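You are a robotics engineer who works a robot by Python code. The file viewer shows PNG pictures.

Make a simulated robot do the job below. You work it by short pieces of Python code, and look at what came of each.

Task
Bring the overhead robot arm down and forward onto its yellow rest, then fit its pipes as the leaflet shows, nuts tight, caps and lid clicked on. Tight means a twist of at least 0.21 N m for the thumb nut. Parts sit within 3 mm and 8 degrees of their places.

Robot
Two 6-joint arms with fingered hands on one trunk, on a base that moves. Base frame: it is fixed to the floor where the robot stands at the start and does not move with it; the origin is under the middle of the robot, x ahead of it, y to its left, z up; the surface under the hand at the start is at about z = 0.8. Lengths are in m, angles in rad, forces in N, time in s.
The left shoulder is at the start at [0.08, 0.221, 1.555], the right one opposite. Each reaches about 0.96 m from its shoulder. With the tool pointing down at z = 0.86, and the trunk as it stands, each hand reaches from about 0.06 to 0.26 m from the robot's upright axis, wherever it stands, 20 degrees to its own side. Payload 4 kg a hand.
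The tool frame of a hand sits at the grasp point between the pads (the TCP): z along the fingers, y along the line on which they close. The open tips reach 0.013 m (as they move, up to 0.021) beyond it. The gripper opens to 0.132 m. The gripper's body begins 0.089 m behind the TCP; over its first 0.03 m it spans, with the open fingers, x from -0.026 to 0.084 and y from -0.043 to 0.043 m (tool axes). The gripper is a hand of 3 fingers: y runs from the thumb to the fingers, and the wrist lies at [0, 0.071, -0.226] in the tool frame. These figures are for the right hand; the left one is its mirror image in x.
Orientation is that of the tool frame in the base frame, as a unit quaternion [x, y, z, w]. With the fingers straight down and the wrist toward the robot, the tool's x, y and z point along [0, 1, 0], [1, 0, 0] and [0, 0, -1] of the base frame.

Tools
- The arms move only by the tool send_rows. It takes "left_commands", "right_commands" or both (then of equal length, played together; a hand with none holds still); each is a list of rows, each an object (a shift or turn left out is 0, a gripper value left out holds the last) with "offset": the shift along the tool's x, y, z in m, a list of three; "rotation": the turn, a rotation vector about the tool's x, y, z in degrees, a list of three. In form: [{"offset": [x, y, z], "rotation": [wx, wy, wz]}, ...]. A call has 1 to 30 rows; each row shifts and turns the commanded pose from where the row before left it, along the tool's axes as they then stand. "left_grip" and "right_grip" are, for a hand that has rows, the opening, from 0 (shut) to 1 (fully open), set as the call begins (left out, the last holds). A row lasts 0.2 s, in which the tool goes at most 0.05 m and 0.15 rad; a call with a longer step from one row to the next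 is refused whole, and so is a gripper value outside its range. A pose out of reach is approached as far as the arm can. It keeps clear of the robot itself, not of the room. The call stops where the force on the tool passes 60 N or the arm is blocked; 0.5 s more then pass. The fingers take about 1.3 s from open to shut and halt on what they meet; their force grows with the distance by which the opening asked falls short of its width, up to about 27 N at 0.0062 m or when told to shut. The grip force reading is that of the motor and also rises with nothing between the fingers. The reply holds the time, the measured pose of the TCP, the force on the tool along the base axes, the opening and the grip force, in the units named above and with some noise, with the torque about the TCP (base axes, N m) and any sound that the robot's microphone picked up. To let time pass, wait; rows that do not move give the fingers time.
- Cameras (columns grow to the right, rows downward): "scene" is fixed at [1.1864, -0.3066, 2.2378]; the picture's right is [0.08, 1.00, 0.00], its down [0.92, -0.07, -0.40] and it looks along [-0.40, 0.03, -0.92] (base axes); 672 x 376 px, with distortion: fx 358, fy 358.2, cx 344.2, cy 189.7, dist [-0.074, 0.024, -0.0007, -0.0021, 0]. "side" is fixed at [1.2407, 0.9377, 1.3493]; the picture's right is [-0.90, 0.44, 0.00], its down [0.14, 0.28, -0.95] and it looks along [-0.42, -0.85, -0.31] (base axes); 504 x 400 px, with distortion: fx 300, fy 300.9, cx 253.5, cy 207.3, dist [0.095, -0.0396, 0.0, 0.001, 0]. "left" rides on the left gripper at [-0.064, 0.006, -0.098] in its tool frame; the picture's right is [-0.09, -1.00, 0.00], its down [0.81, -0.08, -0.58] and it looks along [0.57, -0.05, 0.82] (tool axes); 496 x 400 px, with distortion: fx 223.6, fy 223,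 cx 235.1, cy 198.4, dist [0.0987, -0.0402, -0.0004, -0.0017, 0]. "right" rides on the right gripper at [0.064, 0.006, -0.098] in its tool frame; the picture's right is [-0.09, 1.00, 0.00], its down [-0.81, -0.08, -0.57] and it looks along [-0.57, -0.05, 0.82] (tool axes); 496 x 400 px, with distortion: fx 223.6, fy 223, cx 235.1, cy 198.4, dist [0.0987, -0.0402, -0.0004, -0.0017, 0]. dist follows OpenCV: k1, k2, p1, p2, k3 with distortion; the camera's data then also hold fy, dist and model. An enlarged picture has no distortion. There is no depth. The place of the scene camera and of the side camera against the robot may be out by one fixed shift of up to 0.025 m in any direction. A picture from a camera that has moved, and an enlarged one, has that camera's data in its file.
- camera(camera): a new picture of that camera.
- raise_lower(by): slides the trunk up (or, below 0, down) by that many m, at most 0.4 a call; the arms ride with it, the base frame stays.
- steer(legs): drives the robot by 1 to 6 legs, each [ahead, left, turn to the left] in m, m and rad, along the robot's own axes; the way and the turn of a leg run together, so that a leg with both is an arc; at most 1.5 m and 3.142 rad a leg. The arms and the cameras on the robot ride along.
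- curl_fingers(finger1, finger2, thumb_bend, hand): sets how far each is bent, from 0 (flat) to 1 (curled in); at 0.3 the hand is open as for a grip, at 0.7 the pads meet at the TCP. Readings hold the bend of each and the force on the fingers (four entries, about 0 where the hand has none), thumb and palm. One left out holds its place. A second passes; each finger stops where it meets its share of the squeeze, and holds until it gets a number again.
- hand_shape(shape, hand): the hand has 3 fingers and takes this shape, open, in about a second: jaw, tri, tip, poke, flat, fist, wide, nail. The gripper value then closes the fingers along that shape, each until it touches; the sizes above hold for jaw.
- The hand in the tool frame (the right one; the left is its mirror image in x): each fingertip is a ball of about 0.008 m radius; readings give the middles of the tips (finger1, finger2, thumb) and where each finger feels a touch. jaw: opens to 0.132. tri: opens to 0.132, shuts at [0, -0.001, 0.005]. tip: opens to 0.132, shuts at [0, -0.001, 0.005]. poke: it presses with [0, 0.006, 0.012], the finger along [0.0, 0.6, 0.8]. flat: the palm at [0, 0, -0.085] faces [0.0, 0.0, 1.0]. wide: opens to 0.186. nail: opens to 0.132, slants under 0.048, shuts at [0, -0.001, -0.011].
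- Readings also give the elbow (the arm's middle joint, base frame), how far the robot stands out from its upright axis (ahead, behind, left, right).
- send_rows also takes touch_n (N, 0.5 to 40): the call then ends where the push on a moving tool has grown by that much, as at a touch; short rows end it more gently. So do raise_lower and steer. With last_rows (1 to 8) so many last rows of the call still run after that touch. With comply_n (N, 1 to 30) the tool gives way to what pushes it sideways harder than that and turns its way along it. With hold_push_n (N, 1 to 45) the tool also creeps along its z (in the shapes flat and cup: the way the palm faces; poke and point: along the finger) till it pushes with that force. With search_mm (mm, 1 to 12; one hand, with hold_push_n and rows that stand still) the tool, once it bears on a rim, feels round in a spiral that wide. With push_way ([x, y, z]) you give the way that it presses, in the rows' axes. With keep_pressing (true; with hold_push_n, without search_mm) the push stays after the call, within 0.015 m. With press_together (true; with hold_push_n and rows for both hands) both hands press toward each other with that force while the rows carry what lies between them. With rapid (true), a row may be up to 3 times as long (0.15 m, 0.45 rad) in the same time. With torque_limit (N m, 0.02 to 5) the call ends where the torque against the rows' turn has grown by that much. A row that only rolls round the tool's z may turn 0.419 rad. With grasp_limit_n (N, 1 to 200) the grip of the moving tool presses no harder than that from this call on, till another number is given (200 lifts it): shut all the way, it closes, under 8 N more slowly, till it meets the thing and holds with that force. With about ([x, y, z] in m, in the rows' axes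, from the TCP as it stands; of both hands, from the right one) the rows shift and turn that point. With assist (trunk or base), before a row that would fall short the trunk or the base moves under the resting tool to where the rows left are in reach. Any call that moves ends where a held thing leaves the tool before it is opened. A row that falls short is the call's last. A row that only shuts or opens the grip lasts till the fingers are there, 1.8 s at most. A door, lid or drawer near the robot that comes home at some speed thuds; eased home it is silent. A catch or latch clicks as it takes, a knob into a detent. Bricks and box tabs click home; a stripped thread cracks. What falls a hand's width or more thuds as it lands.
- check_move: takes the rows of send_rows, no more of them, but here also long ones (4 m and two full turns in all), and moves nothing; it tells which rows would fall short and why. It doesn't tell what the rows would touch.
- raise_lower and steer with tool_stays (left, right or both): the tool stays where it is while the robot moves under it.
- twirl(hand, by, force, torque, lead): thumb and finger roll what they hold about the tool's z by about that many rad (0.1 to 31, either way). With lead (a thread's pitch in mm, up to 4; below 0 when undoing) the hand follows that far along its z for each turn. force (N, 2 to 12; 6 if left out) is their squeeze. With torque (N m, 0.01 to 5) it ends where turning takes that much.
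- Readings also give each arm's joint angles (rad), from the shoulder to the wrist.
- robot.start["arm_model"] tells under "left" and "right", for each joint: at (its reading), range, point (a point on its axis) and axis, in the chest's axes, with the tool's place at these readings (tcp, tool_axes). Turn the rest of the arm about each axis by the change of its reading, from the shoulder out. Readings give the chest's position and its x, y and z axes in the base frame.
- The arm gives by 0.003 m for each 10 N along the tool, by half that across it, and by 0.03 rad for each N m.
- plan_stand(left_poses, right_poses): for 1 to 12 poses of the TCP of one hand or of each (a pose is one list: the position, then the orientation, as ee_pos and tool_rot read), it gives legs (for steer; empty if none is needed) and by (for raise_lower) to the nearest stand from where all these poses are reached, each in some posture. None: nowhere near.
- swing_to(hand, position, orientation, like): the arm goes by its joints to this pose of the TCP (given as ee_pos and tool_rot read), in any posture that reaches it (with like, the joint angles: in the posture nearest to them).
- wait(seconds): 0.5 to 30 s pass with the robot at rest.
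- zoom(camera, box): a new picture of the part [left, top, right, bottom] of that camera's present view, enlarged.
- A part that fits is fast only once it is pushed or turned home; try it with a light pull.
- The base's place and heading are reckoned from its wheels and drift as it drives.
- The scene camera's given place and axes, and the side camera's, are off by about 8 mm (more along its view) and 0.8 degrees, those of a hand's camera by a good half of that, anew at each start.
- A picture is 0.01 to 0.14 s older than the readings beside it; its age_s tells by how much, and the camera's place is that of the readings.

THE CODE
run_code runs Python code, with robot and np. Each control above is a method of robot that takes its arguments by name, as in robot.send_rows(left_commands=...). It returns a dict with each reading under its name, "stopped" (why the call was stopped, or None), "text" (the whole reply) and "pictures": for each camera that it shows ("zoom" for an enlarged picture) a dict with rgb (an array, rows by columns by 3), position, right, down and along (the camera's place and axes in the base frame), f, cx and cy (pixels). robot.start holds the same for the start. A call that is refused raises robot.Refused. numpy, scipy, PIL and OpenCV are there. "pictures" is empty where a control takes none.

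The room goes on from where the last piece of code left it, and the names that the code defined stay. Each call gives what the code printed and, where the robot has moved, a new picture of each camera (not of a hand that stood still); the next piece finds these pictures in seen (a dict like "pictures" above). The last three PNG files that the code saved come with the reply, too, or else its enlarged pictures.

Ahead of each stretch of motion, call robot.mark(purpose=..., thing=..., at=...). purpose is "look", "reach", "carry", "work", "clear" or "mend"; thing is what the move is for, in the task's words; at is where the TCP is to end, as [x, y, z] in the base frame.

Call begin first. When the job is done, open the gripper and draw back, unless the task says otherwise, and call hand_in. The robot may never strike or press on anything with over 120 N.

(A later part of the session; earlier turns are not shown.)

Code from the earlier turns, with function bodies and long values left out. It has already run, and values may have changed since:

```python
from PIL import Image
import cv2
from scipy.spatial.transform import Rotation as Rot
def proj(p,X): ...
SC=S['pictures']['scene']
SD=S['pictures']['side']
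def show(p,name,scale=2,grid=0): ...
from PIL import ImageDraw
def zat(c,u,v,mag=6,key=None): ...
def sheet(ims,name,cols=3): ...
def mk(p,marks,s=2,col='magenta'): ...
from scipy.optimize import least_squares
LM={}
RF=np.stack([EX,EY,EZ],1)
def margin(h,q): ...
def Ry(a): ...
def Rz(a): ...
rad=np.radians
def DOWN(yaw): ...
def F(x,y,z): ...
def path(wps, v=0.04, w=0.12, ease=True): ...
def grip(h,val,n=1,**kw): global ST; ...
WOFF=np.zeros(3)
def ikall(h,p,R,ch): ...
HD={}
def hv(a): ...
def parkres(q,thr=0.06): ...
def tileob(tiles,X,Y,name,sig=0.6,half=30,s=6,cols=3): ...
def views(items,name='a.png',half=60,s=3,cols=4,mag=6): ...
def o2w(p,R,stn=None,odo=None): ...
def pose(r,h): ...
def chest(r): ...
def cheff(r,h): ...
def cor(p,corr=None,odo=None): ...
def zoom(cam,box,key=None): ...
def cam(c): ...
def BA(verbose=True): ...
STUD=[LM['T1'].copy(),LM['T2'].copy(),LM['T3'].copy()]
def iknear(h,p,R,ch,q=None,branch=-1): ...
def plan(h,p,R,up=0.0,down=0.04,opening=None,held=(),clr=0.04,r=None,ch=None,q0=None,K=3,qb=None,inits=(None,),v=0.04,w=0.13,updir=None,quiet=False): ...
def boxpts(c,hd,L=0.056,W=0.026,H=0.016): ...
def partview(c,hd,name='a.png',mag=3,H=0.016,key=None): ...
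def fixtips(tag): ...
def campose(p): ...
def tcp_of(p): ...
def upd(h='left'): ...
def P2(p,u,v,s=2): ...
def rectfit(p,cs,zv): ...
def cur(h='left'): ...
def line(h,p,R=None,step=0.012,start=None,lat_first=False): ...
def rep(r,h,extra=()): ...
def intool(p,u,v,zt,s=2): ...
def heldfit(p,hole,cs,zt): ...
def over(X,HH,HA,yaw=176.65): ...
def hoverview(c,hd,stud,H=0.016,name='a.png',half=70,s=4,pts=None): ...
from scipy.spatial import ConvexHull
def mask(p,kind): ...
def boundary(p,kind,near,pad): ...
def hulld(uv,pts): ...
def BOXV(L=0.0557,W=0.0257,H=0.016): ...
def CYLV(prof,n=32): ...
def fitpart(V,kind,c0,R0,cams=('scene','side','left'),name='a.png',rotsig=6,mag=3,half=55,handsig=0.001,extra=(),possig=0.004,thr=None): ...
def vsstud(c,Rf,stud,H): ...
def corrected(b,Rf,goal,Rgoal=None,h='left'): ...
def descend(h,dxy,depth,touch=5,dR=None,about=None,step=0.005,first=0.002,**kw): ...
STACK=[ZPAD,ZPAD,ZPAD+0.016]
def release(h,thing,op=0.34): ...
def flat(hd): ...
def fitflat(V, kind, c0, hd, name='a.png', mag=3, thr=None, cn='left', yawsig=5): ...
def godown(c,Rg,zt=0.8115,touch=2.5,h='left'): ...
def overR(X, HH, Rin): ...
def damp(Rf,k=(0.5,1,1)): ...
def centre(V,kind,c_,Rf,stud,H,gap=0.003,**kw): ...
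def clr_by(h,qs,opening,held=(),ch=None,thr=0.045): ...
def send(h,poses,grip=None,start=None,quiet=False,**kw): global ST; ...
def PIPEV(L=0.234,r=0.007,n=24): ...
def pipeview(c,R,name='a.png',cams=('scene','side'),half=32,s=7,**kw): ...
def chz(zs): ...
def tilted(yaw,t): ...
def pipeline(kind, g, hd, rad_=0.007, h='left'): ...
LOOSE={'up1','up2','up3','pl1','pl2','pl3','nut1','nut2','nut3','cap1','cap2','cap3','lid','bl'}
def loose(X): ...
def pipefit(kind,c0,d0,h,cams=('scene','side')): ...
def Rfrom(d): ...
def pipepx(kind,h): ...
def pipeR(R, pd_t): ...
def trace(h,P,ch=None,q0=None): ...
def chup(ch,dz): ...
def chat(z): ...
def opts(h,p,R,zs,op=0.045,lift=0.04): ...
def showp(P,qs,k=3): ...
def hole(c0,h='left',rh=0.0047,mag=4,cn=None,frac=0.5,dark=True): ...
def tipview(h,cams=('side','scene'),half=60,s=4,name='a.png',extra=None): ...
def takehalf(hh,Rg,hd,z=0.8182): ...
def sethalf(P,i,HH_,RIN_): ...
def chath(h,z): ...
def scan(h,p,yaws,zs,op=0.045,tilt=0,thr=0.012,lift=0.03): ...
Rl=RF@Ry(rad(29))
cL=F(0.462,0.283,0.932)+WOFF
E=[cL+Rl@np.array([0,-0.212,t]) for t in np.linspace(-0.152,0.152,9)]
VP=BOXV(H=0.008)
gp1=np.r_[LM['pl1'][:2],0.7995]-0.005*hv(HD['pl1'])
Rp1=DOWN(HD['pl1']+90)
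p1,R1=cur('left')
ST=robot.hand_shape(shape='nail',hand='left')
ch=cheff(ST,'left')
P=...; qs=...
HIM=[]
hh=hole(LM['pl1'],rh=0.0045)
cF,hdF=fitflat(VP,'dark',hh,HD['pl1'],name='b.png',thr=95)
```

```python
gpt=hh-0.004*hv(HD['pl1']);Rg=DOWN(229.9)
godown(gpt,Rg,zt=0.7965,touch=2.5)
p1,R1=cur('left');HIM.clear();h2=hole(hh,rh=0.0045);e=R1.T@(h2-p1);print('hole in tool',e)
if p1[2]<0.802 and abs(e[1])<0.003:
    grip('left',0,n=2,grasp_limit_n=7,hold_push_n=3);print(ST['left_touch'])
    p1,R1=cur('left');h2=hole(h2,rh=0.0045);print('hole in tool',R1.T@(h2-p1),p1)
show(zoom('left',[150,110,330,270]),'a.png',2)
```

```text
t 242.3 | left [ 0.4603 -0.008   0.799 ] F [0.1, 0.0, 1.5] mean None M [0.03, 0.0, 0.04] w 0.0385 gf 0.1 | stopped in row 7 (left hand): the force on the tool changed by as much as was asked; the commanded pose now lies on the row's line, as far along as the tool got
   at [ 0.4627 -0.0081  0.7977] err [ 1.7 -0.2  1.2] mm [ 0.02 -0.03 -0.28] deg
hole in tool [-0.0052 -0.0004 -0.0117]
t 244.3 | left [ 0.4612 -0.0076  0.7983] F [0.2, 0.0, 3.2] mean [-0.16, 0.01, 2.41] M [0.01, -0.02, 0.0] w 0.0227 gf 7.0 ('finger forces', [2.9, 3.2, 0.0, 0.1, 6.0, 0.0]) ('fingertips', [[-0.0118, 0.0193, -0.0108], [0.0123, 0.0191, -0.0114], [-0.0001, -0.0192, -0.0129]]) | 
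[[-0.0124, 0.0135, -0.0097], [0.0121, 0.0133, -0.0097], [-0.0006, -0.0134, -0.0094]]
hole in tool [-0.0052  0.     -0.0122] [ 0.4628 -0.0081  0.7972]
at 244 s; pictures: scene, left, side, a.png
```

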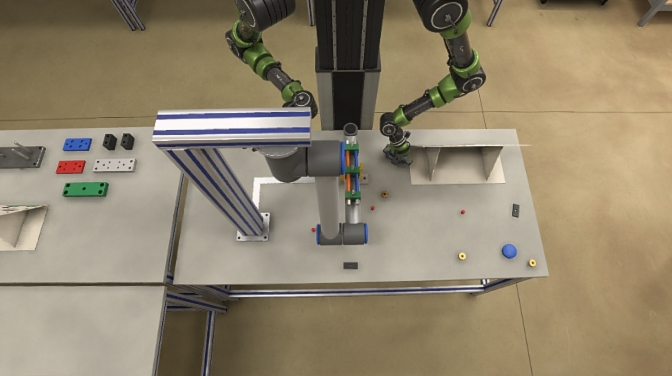

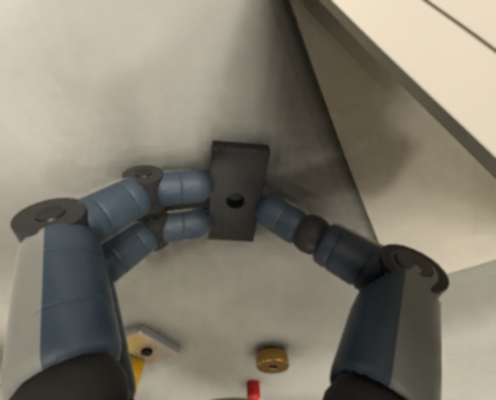

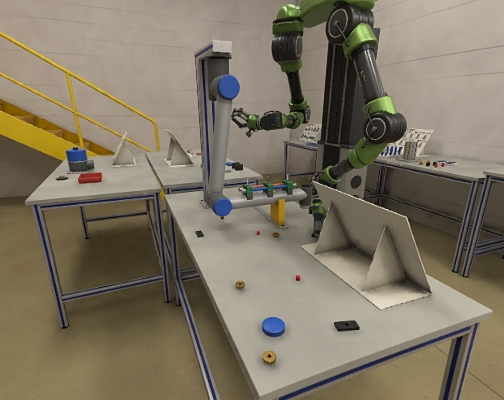

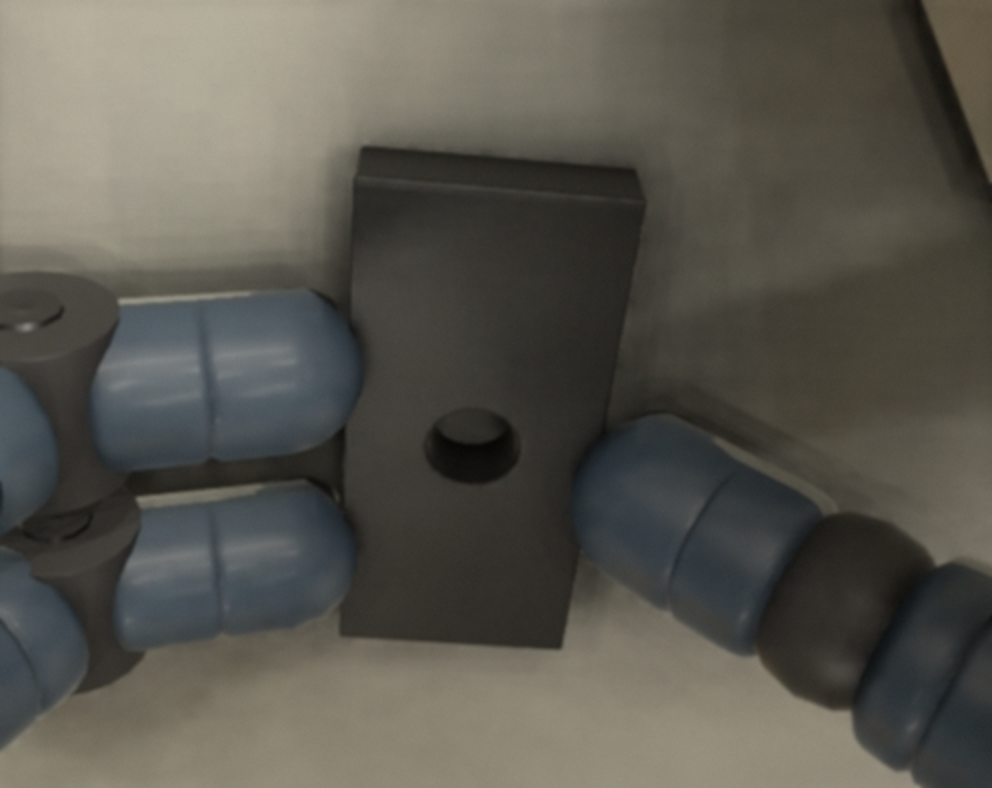

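```python
def platepx(h='left'):
    p=zoom(h,[190,125,290,255]);return cv2.cvtColor(p['rgb'],cv2.COLOR_RGB2GRAY),p
ref,_=platepx()
robot.mark(purpose='carry',thing='black plate',at=np.r_[STUD[0][:2],0.998].round(3).tolist())
p1,R1=cur('left');send('left',[(p1+[0,-0.001*k*k/3,0.008*k],R1) for k in(1,2,3)],start=(p1,R1))
print(ST['left_finger forces'],ST['left_touch'],ST['left_fingertips'])
now,_=platepx();sheet([Image.fromarray(ref),Image.fromarray(now)],'b.png',2)
LOOSE.discard('pl1')
HHP=np.array([-0.0048,0,-0.0115]);RINP=np.array([[-1,0,0],[0,1,0],[0,0,-1.]])
p1,R1=cur('left');HIM.clear();print('hole in tool',R1.T@(hole(p1+R1@HHP,rh=0.0045)-p1))
HP=[((0.013,0,-0.007),0.014),((-0.023,0,-0.007),0.014)]
pt,Rt=overR(STUD[0]+[0,0,0.008+0.005],HHP,RINP)
P,qs=plan('left',pt,Rt,up=0.0,down=0.012,opening=0.03,held=HP,clr=0.035,qb=np.array([-1.45,-0.45,2.13,-0.69,-1.57,-1.73]),v=0.035,w=0.12,K=3)
cl=clr_by('left',qs,0.03,HP);print(cl);showp(P,qs,1)
```

```text
t 246.2 | left [ 0.4608 -0.0112  0.82  ] F [-0.2, 0.7, 0.2] mean None M [-0.02, 0.01, -0.01] w 0.0186 gf 6.8 | 
   at [ 0.4626 -0.0122  0.8196] err [-0.2 -1.1 -1.7] mm [-0.09  0.02  0.05] deg
[1.8, 2.2, 0.1, 0.1, 4.3, 0.0] [[-0.0114, 0.011, -0.0061], [0.0118, 0.0091, -0.0074], [0.0004, -0.0147, -0.0029]] [[-0.0114, 0.0157, -0.0119], [0.0113, 0.0159, -0.012], [0.0001, -0.0176, -0.0126]]
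hole in tool [-0.0072 -0.0015 -0.0115]
rows 13 len 0.363 free (0.006, 0, 'finger', 'table') all (0.004, 12, 'held', 'stud') margin [0.41 0.47 0.17 2.16 0.16 1.17] |j6|min 1.54 qend [-1.44 -0.43  2.22 -0.69 -1.65 -1.81] zmax 1.076
{'table': (0.02, 0, 'finger'), 'leaflet': (0.022, 0, 'palm'), 'stud': (0.004, 12, 'held'), 'stack': (0.024, 12, 'finger'), 'pipes': (0.03, 12, 'finger')}
   [ 0.462 -0.022  0.834] [-1.37 -0.66  1.71 -0.52 -1.54 -0.74] tilt 0 yaw -133
   [ 0.465 -0.039  0.861] [-1.39 -0.67  1.81 -0.54 -1.58 -0.83] tilt 1 yaw -137
   [ 0.468 -0.055  0.889] [-1.4  -0.68  1.9  -0.56 -1.62 -0.93] tilt 1 yaw -141
   [ 0.47  -0.07   0.917] [-1.41 -0.68  1.99 -0.58 -1.67 -1.03] tilt 1 yaw -146
   [ 0.472 -0.087  0.944] [-1.42 -0.68  2.08 -0.61 -1.7  -1.14] tilt 1 yaw -150
   [ 0.473 -0.104  0.971] [-1.43 -0.66  2.15 -0.63 -1.74 -1.24] tilt 1 yaw -155
   [ 0.475 -0.121  0.999] [-1.44 -0.64  2.22 -0.65 -1.77 -1.34] tilt 1 yaw -158
   [ 0.476 -0.137  1.026] [-1.45 -0.61  2.29 -0.67 -1.81 -1.44] tilt 2 yaw -162
   [ 0.477 -0.153  1.054] [-1.46 -0.58  2.36 -0.69 -1.84 -1.54] tilt 2 yaw -166
   [ 0.479 -0.174  1.076] [-1.46 -0.53  2.39 -0.7  -1.84 -1.67] tilt 2 yaw -171
   [ 0.484 -0.197  1.071] [-1.45 -0.47  2.35 -0.7  -1.78 -1.77] tilt 1 yaw -178
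   [ 0.49  -0.22   1.049] [-1.44 -0.43  2.25 -0.69 -1.68 -1.83] tilt 0 yaw 177
   [ 0.49  -0.22   1.037] [-1.44 -0.43  2.22 -0.69 -1.65 -1.81] tilt 0 yaw 177
   [ 0.49  -0.22   1.037] [-1.44 -0.43  2.22 -0.69 -1.65 -1.81] tilt 0 yaw 177
at 246 s; pictures: scene, left, side, b.png
```

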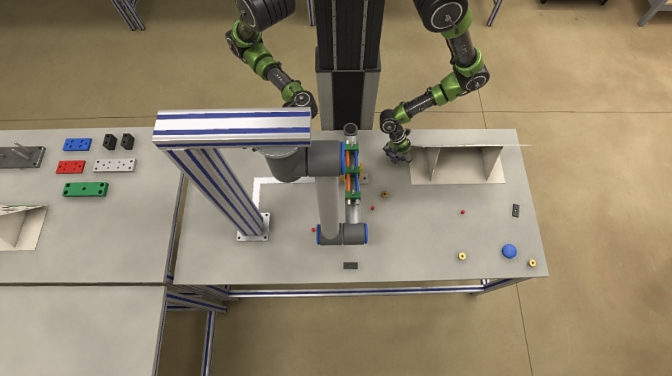

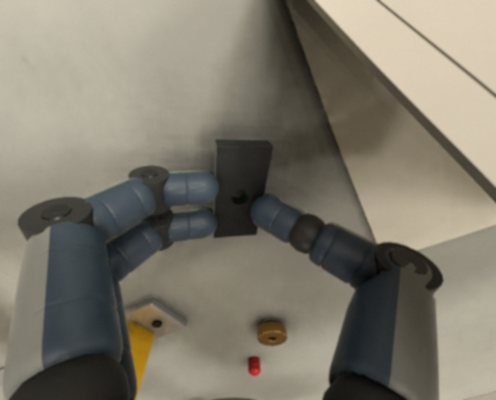

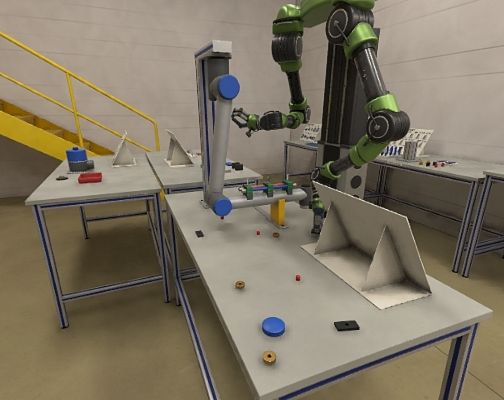

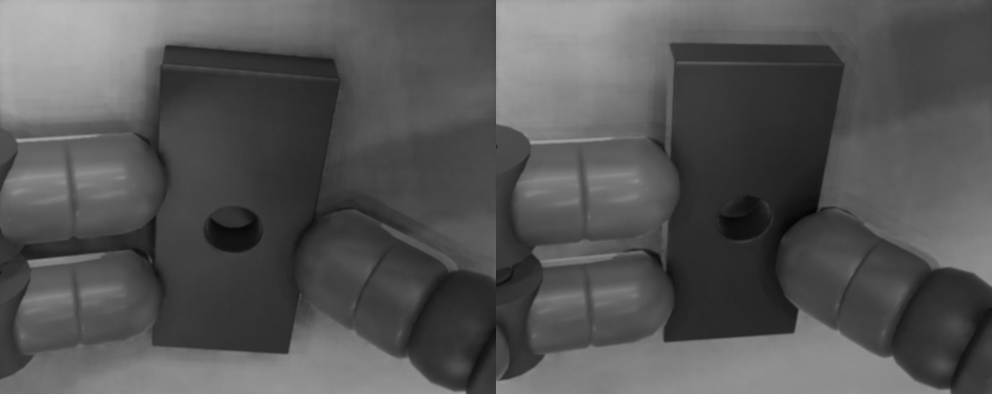

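```python
a0,_=platepx()
ST=robot.wait(seconds=2.0);rep(ST,'left',('finger forces','touch','fingertips'))
a1,pp=platepx();sheet([Image.fromarray(a0),Image.fromarray(a1),Image.fromarray(np.clip(128+3*(a1.astype(int)-a0),0,255).astype(np.uint8))],'b.png',3)
show(zat('scene',*proj(cor(SC),[0.46,-0.01,0.83])[0],6),'c.png',1.5)
```

```text
t 248.2 | left [ 0.4608 -0.0113  0.8199] F [0.0, 0.4, -0.1] mean [-0.27, -0.03, -0.3] M [0.03, 0.01, 0.03] w 0.0182 gf 7.1 ('finger forces', [2.0, 2.9, 0.0, 0.0, 5.1, 0.0]) ('touch', [[-0.012, 0.011, -0.0076], [0.0107, 0.0106, -0.0078], [0.0008, -0.0152, -0.0031]]) ('fingertips', [[-0.0123, 0.0162, -0.0107], [0.0117, 0.017, -0.0107], [0.0001, -0.0176, -0.0126]]) |
at 248 s; pictures: scene, side, b.png, c.png
```

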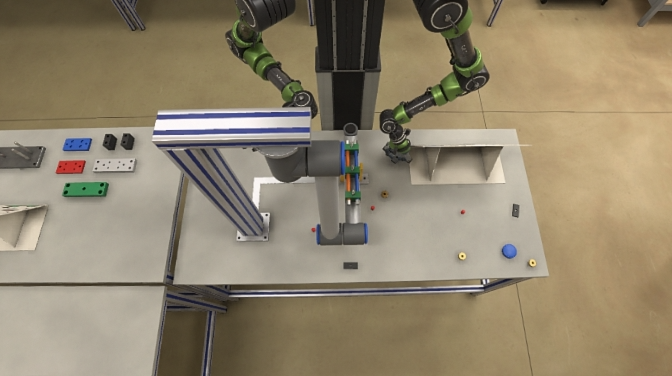

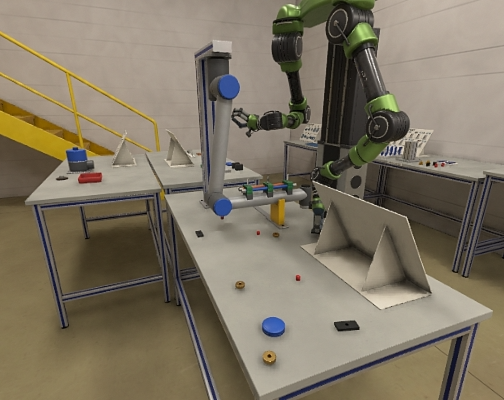

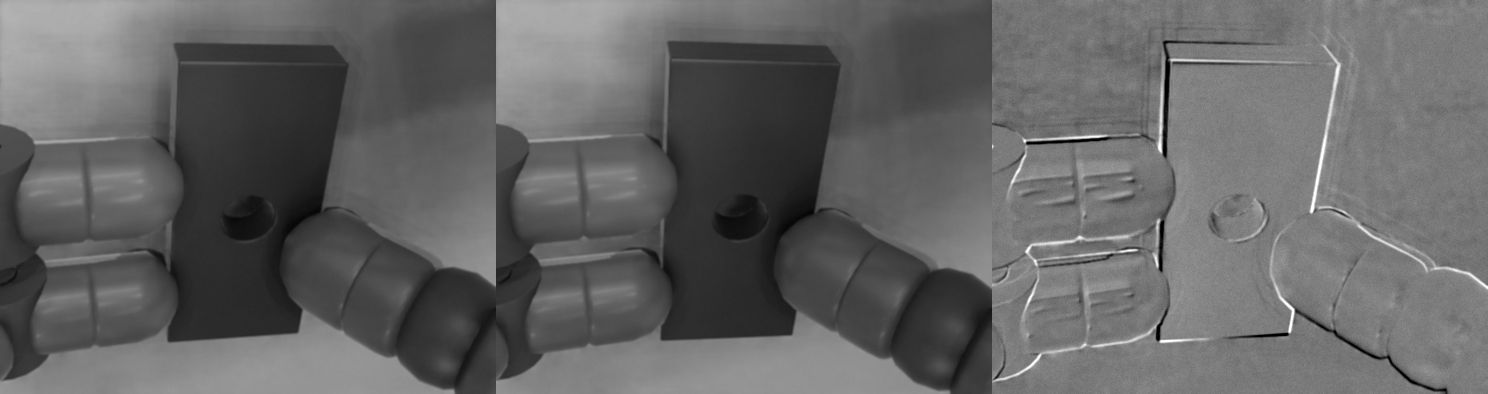

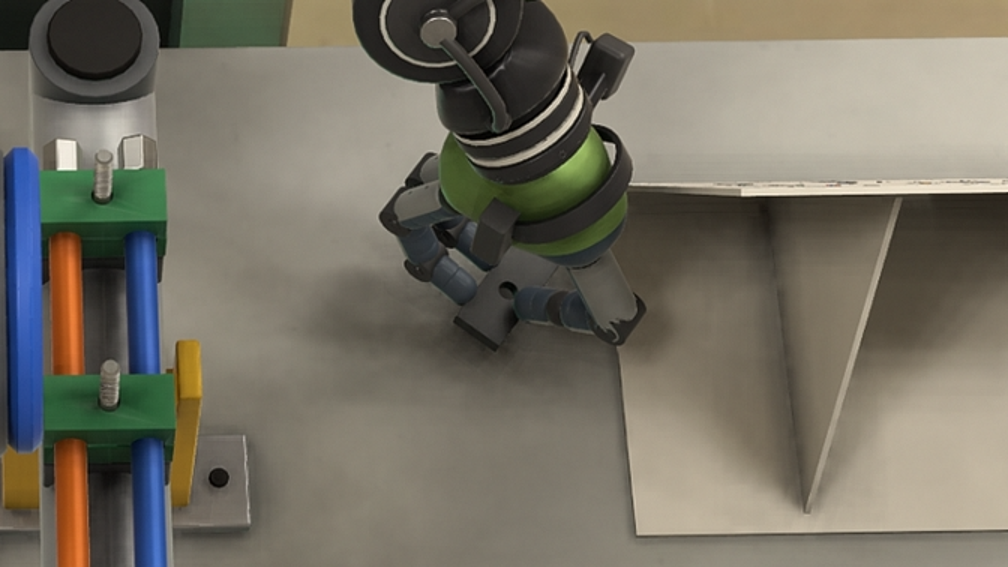

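```python
def boxedges(V,c,R,campos):
    X=c+V@R.T;faces=[(0,1,2,3),(7,6,5,4),(0,4,5,1),(1,5,6,2),(2,6,7,3),(3,7,4,0)];mid=X.mean(0);E={}
    for f in faces:
        m=X[list(f)].mean(0);n=m-mid
        if n@(campos-m)/np.linalg.norm(n)/np.linalg.norm(campos-m)>0.04:
            for a,b in zip(f,f[1:]+f[:1]):E[tuple(sorted((a,b)))]=E.get(tuple(sorted((a,b))),0)+1
    return E
def occl(p,X,h):
    # model points hidden by the fingers (spheres round tips and links)
    if h is None:return np.zeros(len(X),bool)
    pp,R=CURP[h];T=np.array(ST[h+'_fingertips']);S_=[]
    for t in T:
        sg=np.sign(t[1]);sl=(0.17 if t[0]**2>3e-5 else 0.6) if ST[h+'_shape']=='nail' else 1.3
        for k in(0,0.008,0.016,0.026):S_.append(pp+R@(t+k*np.array([0,sg,-sl])/np.hypot(1,sl)))
    o=p['position'];D=X-o;L=np.linalg.norm(D,axis=1);D=D/L[:,None];hid=np.zeros(len(X),bool)
    for s_ in S_:
        t=D@(s_-o);hid|=(np.linalg.norm(s_-o-t[:,None]*D,axis=1)<0.0092)&(t<L+0.004)
    return hid
CURP={}
def edgefit(V,c0,R0,cams=('left',),h='left',name='a.png',rotsig=8,possig=0.004,handsig=0.001,srch=(0.003,0.0015,0.0008,0.0006),extra=(),mag=3,S_=440):
    pics=[];mid=c0+R0@V.mean(0)
    if h:CURP[h]=cur(h)
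    for cn in cams:
        hand=cn in('left','right');C=cor(cam(cn) if hand else {'scene':SC,'side':SD}[cn]);p=cor(zat(cn,*proj(C,mid)[0],mag if hand else 6))
        I=cv2.GaussianBlur(np.log(p['rgb'].astype(np.float32)+12),(0,0),1.0 if hand else 0.7);pics.append((p,I,np.linalg.norm(mid-p['position'])/p['f'],hand))
    multi=len(cams)>1
    def mod(x,hand):return c0+x[:3]+(x[6:9] if hand and multi else 0),Rot.from_rotvec(x[3:6]).as_matrix()@R0
    x=np.zeros(9)
    for sr in srch:
        obs=[]
        for p,I,mm,hand in pics:
            c,R=mod(x,hand);L=[];Nn=[];Q=[];W=[]
            for (a,b),cnt in boxedges(V,c,R,p['position']).items():
                n=max(int(np.linalg.norm(V[a]-V[b])/0.0015),3);Pl=V[a]+(V[b]-V[a])*np.linspace(0.08,0.92,n)[:,None];Xw=c+Pl@R.T;uv=proj(p,Xw);e=uv[-1]-uv[0]
                if np.linalg.norm(e)<3:continue
                e/=np.linalg.norm(e);nn=np.array([-e[1],e[0]]);s_=np.arange(-sr/mm-1,sr/mm+1.01,0.25);hid=occl(p,Xw,h)
                q=(uv[:,None]+s_[None,:,None]*nn).astype(np.float32);v=cv2.remap(I,q[...,0],q[...,1],cv2.INTER_CUBIC);g=np.linalg.norm(v[:,4:]-v[:,:-4],axis=2)*np.exp(-0.35*(s_[2:-2]*mm/sr)**2)
                for k in range(n):
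                    j=g[k].argmax()
                    if hid[k] or j in(0,g.shape[1]-1) or g[k,j]<0.06:continue
                    L.append(Pl[k]);Nn.append(nn);Q.append(uv[k]+nn*s_[j+2]);W.append(min(g[k,j]/0.15,1)*(1 if cnt==1 else 0.7))
            obs.append((np.array(L),np.array(Nn),np.array(Q),np.array(W)))
        def f(x):
            r=[]
            for (p,I,mm,hand),(L,Nn,Q,W) in zip(pics,obs):
                if len(L):c,R=mod(x,hand);r.append(W*((proj(p,c+L@R.T)-Q)*Nn).sum(1)*mm/(0.00015 if hand else 0.0003))
            r=np.concatenate(r);r=np.sign(r)*np.sqrt(np.log1p(r*r))*0.5
            return np.r_[r,x[:3]/possig,x[3:6]/rad(rotsig),x[6:]/handsig]
        x=least_squares(f,x,x_scale=[.001]*3+[.02]*3+[.001]*3,max_nfev=25).x
    ims=[]
    for (p,I,mm,hand),(L,Nn,Q,W) in zip(pics,obs):
        c,R=mod(x,hand);uv=proj(p,c+V@R.T);w=uv.mean(0);hf=max(45,int(np.abs(uv-w).max())+12);s_=S_/(2*hf);x0,y0=int(w[0])-hf,int(w[1])-hf
        im=Image.fromarray((255*(p['rgb']/255.)**0.7).astype(np.uint8)).crop((x0,y0,x0+2*hf,y0+2*hf)).resize((S_,S_),Image.BICUBIC);d=ImageDraw.Draw(im);T_=lambda q:((q[0]-x0+.5)*s_-.5,(q[1]-y0+.5)*s_-.5)
        for a,b in boxedges(V,c,R,p['position']):d.line([T_(uv[a]),T_(uv[b])],fill='magenta')
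        for q in Q:q=T_(q);d.point([q,(q[0]+1,q[1]),(q[0],q[1]+1)],fill='yellow')
        for X in [c]+list(extra):
            q=T_(proj(p,X)[0]);d.line([(q[0]-4,q[1]),(q[0]+4,q[1])],fill='cyan');d.line([(q[0],q[1]-4),(q[0],q[1]+4)],fill='cyan')
        ims.append(im)
    sheet(ims,name,len(ims));print('edge fit shift',(x[:3]*1000).round(1),'rot',np.degrees(x[3:6]).round(1),'hand off',(x[6:]*1000).round(1),'n',[len(o[0]) for o in obs])
    return mod(x,False)
p1,R1=cur('left');pc=cor(pp)
px=np.array([[173,60],[343,64],[297,334],[166,339],[172,41],[333,46]],float)
Vt=np.array([[-.02785,.01285,0],[-.02785,-.01285,0],[.02785,-.01285,0],[.02785,.01285,0],[-.02785,.01285,.008],[-.02785,-.01285,.008]])
s=least_squares(lambda x:(proj(pc,p1+(x[:3]+Vt@Rot.from_rotvec(x[3:]).as_matrix().T)@R1.T)-px).ravel(),np.r_[-0.005,-0.002,-0.006,-0.1,0,0]);print(s.x[:3],np.degrees(s.x[3:]),s.fun.round(1))
HHP=s.x[:3];RINP=Rot.from_rotvec(s.x[3:]).as_matrix()@np.diag([-1,1,-1.])
c_,R_=edgefit(VP,p1+R1@HHP,R1@RINP,srch=(0.001,0.0006),S_=700)
HHP=R1.T@(c_-p1);RINP=R1.T@R_;print(HHP,np.degrees(Rot.from_matrix(RINP@np.diag([-1,1,-1.])).as_rotvec()))
```

```text
[-0.0034 -0.0021 -0.0059] [-6.4724  0.4887 -0.7993] [ 0.5 -0.2  1.   0.6  0.3  0.7  0.2 -0.8 -0.7 -0.3 -1.3 -0.1]
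edge fit shift [-0.3 -0.   0.3] rot [-0.9  0.3 -0.4] hand off [0. 0. 0.] n [95]
[-0.0036 -0.0019 -0.0062] [-7.3475  0.8675 -0.3488]
at 248 s; pictures: a.png
```

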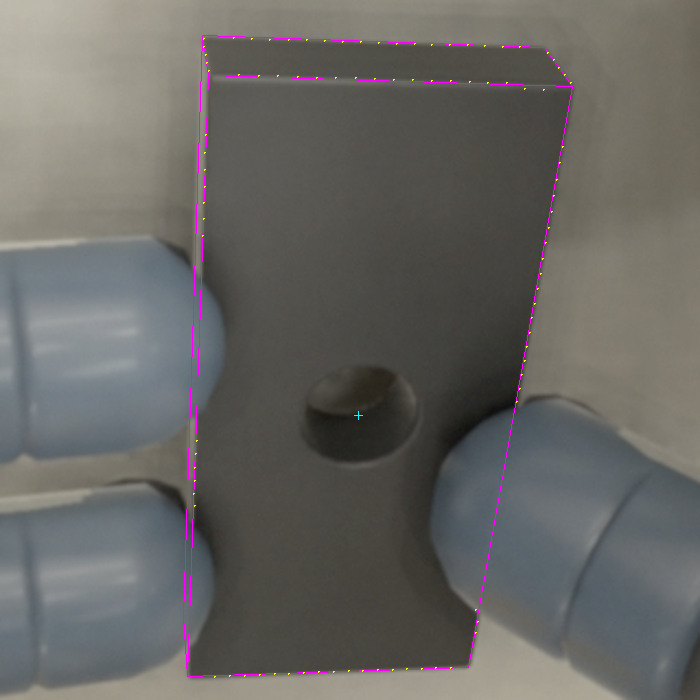

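```python
pt,Rt=overR(STUD[0]+[0,0,0.008+0.005],HHP,RINP)
P,qs=plan('left',pt,Rt,up=0.0,down=0.012,opening=0.03,held=HP,clr=0.035,qb=np.array([-1.45,-0.45,2.13,-0.69,-1.57,-1.73]),v=0.033,w=0.12,K=3)
cl=clr_by('left',qs,0.03,HP);print(cl);showp(P,qs,2)
good=all(v[0]>0.018 or k=='stud' for k,v in cl.items()) and min(margin('left',q).min() for q in qs)>0.04
if good:
    send('left',P);print(ST['left_finger forces'],ST['left_touch'])
    p1,R1=cur('left');cf,Rf=edgefit(VP,p1+R1@HHP,R1@RINP,cams=('scene','side','left'),extra=[STUD[0]],rotsig=4,srch=(0.002,0.0012,0.0008),S_=520);b=vsstud(cf,Rf,STUD[0],0.008)
    print('kin vs stud',(RF.T@(p1+R1@HHP-STUD[0])*1000).round(1))
```

```text
rows 13 len 0.36 free (0.006, 0, 'finger', 'table') all (0.007, 12, 'held', 'stud') margin [0.28 0.47 0.18 2.02 0.14 1.25] |j6|min 1.54 qend [-1.58 -0.43  2.2  -0.83 -1.71 -1.73] zmax 1.074
{'table': (0.02, 0, 'finger'), 'leaflet': (0.022, 0, 'palm'), 'stud': (0.007, 12, 'held'), 'stack': (0.026, 12, 'finger'), 'pipes': (0.032, 12, 'finger')}
   [ 0.463 -0.021  0.834] [-1.38 -0.66  1.71 -0.52 -1.54 -0.73] tilt 0 yaw -133
   [ 0.468 -0.054  0.887] [-1.43 -0.68  1.9  -0.56 -1.63 -0.9 ] tilt 0 yaw -142
   [ 0.472 -0.086  0.942] [-1.47 -0.68  2.06 -0.62 -1.72 -1.09] tilt 0 yaw -151
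   [ 0.475 -0.119  0.995] [-1.52 -0.65  2.21 -0.69 -1.79 -1.28] tilt 2 yaw -159
   [ 0.476 -0.15   1.05 ] [-1.56 -0.6   2.34 -0.75 -1.85 -1.47] tilt 3 yaw -167
   [ 0.482 -0.195  1.073] [-1.59 -0.49  2.33 -0.82 -1.82 -1.69] tilt 6 yaw -179
   [ 0.489 -0.219  1.042] [-1.58 -0.43  2.2  -0.83 -1.71 -1.73] tilt 7 yaw 176
   [ 0.489 -0.219  1.042] [-1.58 -0.43  2.2  -0.83 -1.71 -1.73] tilt 7 yaw 176
t 251.3 | left [ 0.4881 -0.2195  1.042 ] F [0.3, -0.1, 0.5] mean None M [0.02, 0.02, 0.01] w 0.0183 gf 7.3 | 
   at [ 0.4885 -0.2192  1.0431] err [-0.4 -0.5  1.4] mm [ 0.15 -0.04  0.14] deg
[1.8, 3.3, 0.1, 0.0, 5.4, 0.0] [[-0.0105, 0.0108, -0.0086], [0.01, 0.0114, -0.0068], [0.0019, -0.0147, -0.0036]]
edge fit shift [ 0.1 -0.2  0.6] rot [-0.9 -0.1  0.1] hand off [-0.1  0.2 -0.6] n [91, 127, 103]
bottom of hole vs stud tip (F axes) mm [-0.3 -0.9  7. ] tilt/yaw deg [-0.7 -0.2  0.2]
kin vs stud [-0.4 -0.6 14.4]
at 251 s; pictures: scene, left, side, a.png
```

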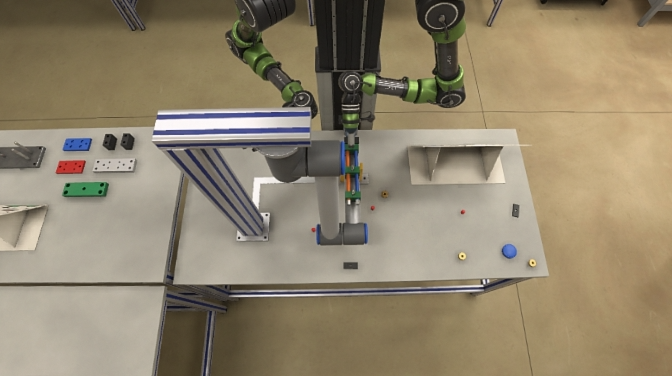

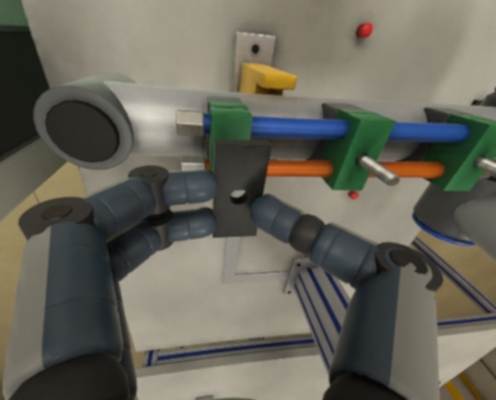

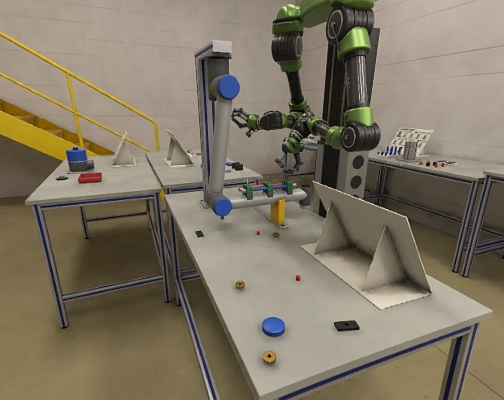

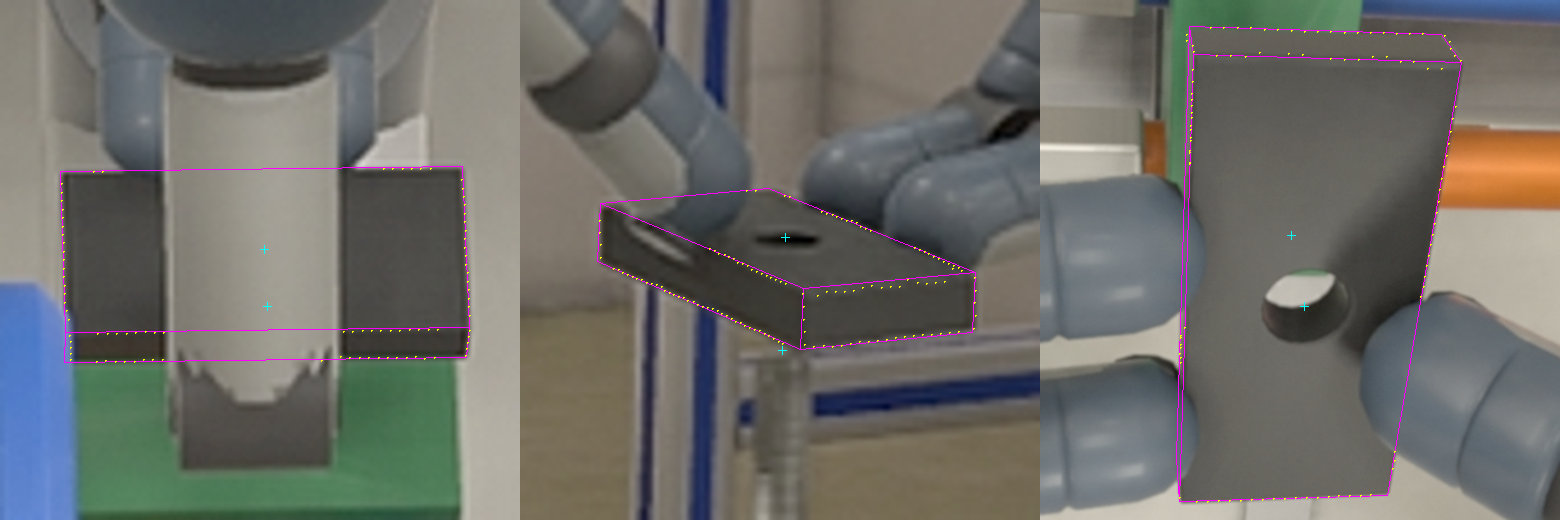

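```python
def centreP(cf,Rf,stud,gap=0.0015,h='left'):
    b=cf-Rf[:,2]*0.008;tp,Rp=corrected(b,Rf,stud+[0,0,gap],h=h)
    p0,R0=cur(h);send(h,line(h,tp,Rp,step=0.003,lat_first=True))
    p1,R1=cur(h);cg=p1+R1@R0.T@(cf-p0)
    c2,R2=edgefit(VP,cg,R1@R0.T@Rf,cams=('scene','side',h),h=h,extra=[stud],rotsig=3,srch=(0.0015,0.001,0.0007),S_=520);return c2,R2,vsstud(c2,R2,stud,0.008)
cf,Rf,b=centreP(cf,Rf,STUD[0]);e=b-STUD[0]
if np.linalg.norm(e[:2])<0.0013:
    z0=cur('left')[0][2]
    descend('left',-e*0.8,e[2]+0.034+0.0005,touch=3.5,first=0.0012,step=0.004)
    p1,R1=cur('left');print('plate bottom z',b[2]-(z0-p1[2]),ST['left_finger forces'],ST['left_touch'])
    views([('side',np.r_[STUD[0][:2],1.0]),('scene',np.r_[STUD[0][:2],1.0])],half=50,s=5,name='b.png')
```

```text
t 252.1 | left [ 0.4878 -0.2197  1.0368] F [0.6, -0.7, 0.1] mean None M [-0.02, 0.01, 0.01] w 0.0183 gf 6.5 | 
   at [ 0.4888 -0.219   1.0382] err [ 0.  -0.7  0.7] mm [-0.08 -0.26  0.28] deg
edge fit shift [0.3 0.4 0.6] rot [-0.2  0.2  0. ] hand off [-0.4 -0.  -1. ] n [92, 128, 107]
bottom of hole vs stud tip (F axes) mm [ 0.3 -0.3  2.9] tilt/yaw deg [-0.3 -0.1  0.3]
t 255.3 | left [ 0.4897 -0.2172  1.0008] F [0.2, 0.7, 0.5] mean None M [0.0, -0.05, -0.01] w 0.0186 gf 6.9 | stopped in row 12 (left hand): the force on the tool changed by as much as was asked; the commanded pose now lies on the row's line, as far along as the tool got
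   at [ 0.4893 -0.2182  1.0016] err [0.7 0.6 0.7] mm [-0.11 -0.07 -0.03] deg
   went down 36.7 mm
plate bottom z 1.00129650342499 [2.5, 3.8, 0.0, 0.1, 6.7, 0.0] [[-0.0125, 0.0113, -0.0073], [0.011, 0.0116, -0.0076], [0.001, -0.0151, -0.0043]]
at 255 s; pictures: scene, left, side, a.png, b.png
```

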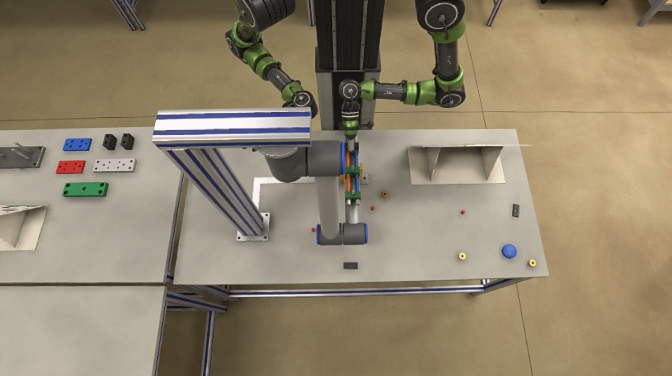

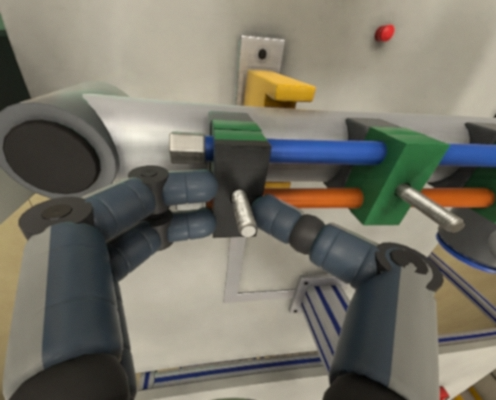

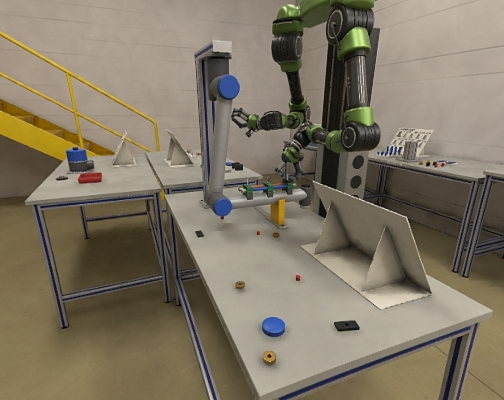

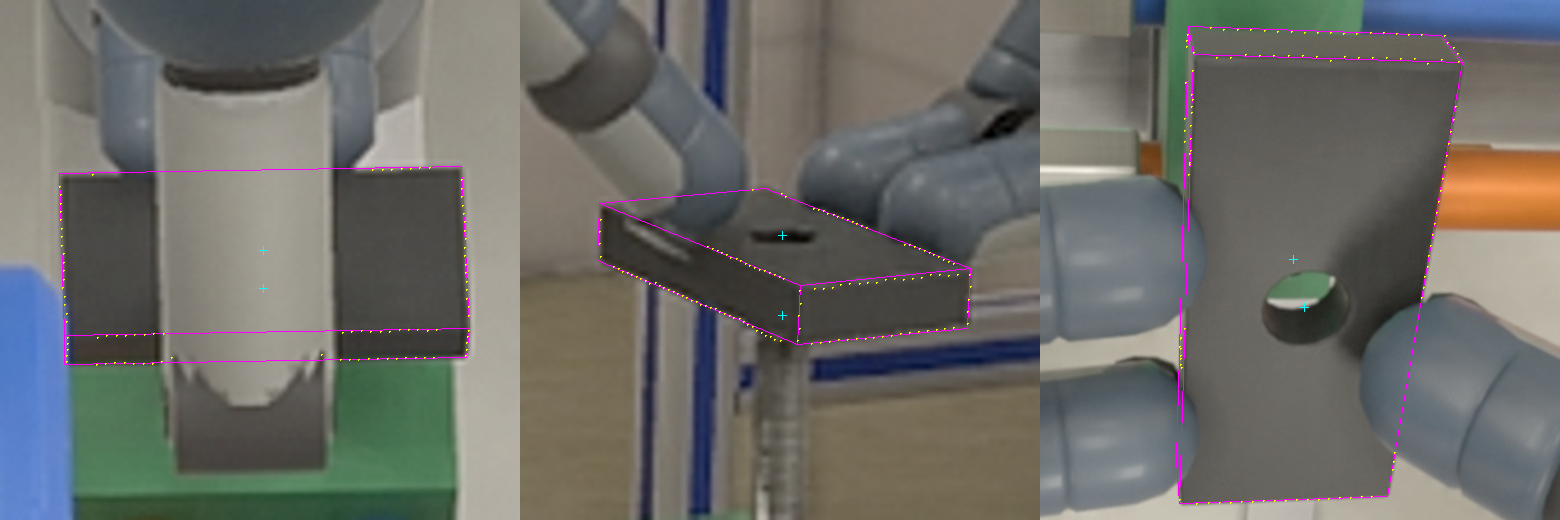

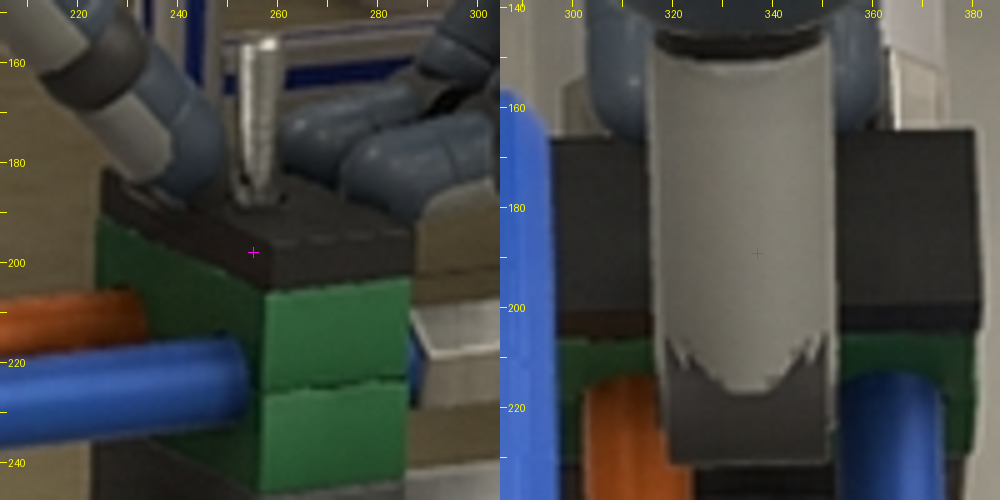

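```python
robot.mark(purpose='clear',thing='black plate',at=(cur('left')[0]+[0,0,0.04]).round(3).tolist())
grip('left',0.039/0.132,n=2)
STACK[0]=1.009
chN=cheff(ST,'left');zN=ST['chest position'][2];chR=cheff(ST,'right');print(zN)
gp3=np.r_[LM['pl3'][:2],0.7985]
scan('left',gp3,(HD['pl3']+90,HD['pl3']-90),(1.585,1.56,1.54,1.52,1.5,1.47))
for z in(1.585,1.55,1.52,1.5):print(z,[q.round(2) for q in ikall('left',gp3,DOWN(HD['pl3']+90),chath('left',z)) if q[4]<0])
c_,R_=edgefit(VP,LM['pl3'],flat(HD['pl3']),cams=('scene','side'),h=None,rotsig=1.5,srch=(0.002,0.001));print(c_,LM['pl3'],np.degrees(Rot.from_matrix(R_).as_rotvec()))
```

```text
t 256.8 | left [ 0.4888 -0.217   1.0011] F [-0.3, -0.2, 0.3] mean [-0.18, 0.22, 0.35] M [0.02, 0.0, 0.0] w 0.0386 gf 0.0 ('finger forces', [0.1, 0.0, 0.0, 0.1, 0.0, 0.1]) ('fingertips', [[-0.0113, 0.0272, -0.0114], [0.0114, 0.0267, -0.0115], [0.0013, -0.0284, -0.0113]]) | 
1.5828
left 251.505718359759 z1.52 m0.27/2 j7 -2.4 51mm fore-leaflet | z1.5 m0.46/2 j7 -2.5 32mm fore-leaflet | z1.47 m0.39/5 j7 -2.6 6mm fore-leaflet
1.585 []
1.55 []
1.52 [array([ 0.97,  0.55,  0.52, -0.51, -0.46, -2.42])]
1.5 [array([ 0.97,  0.48,  0.71, -0.41, -0.57, -2.53])]
edge fit shift [-0.2 -0.1  0. ] rot [ 0.2 -0.3  0. ] hand off [0. 0. 0.] n [176, 176]
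[0.7413 0.4727 0.8094] [0.7415 0.4728 0.8094] [ -0.3607  -0.369  161.5467]
at 257 s; pictures: scene, left, side, a.png
```

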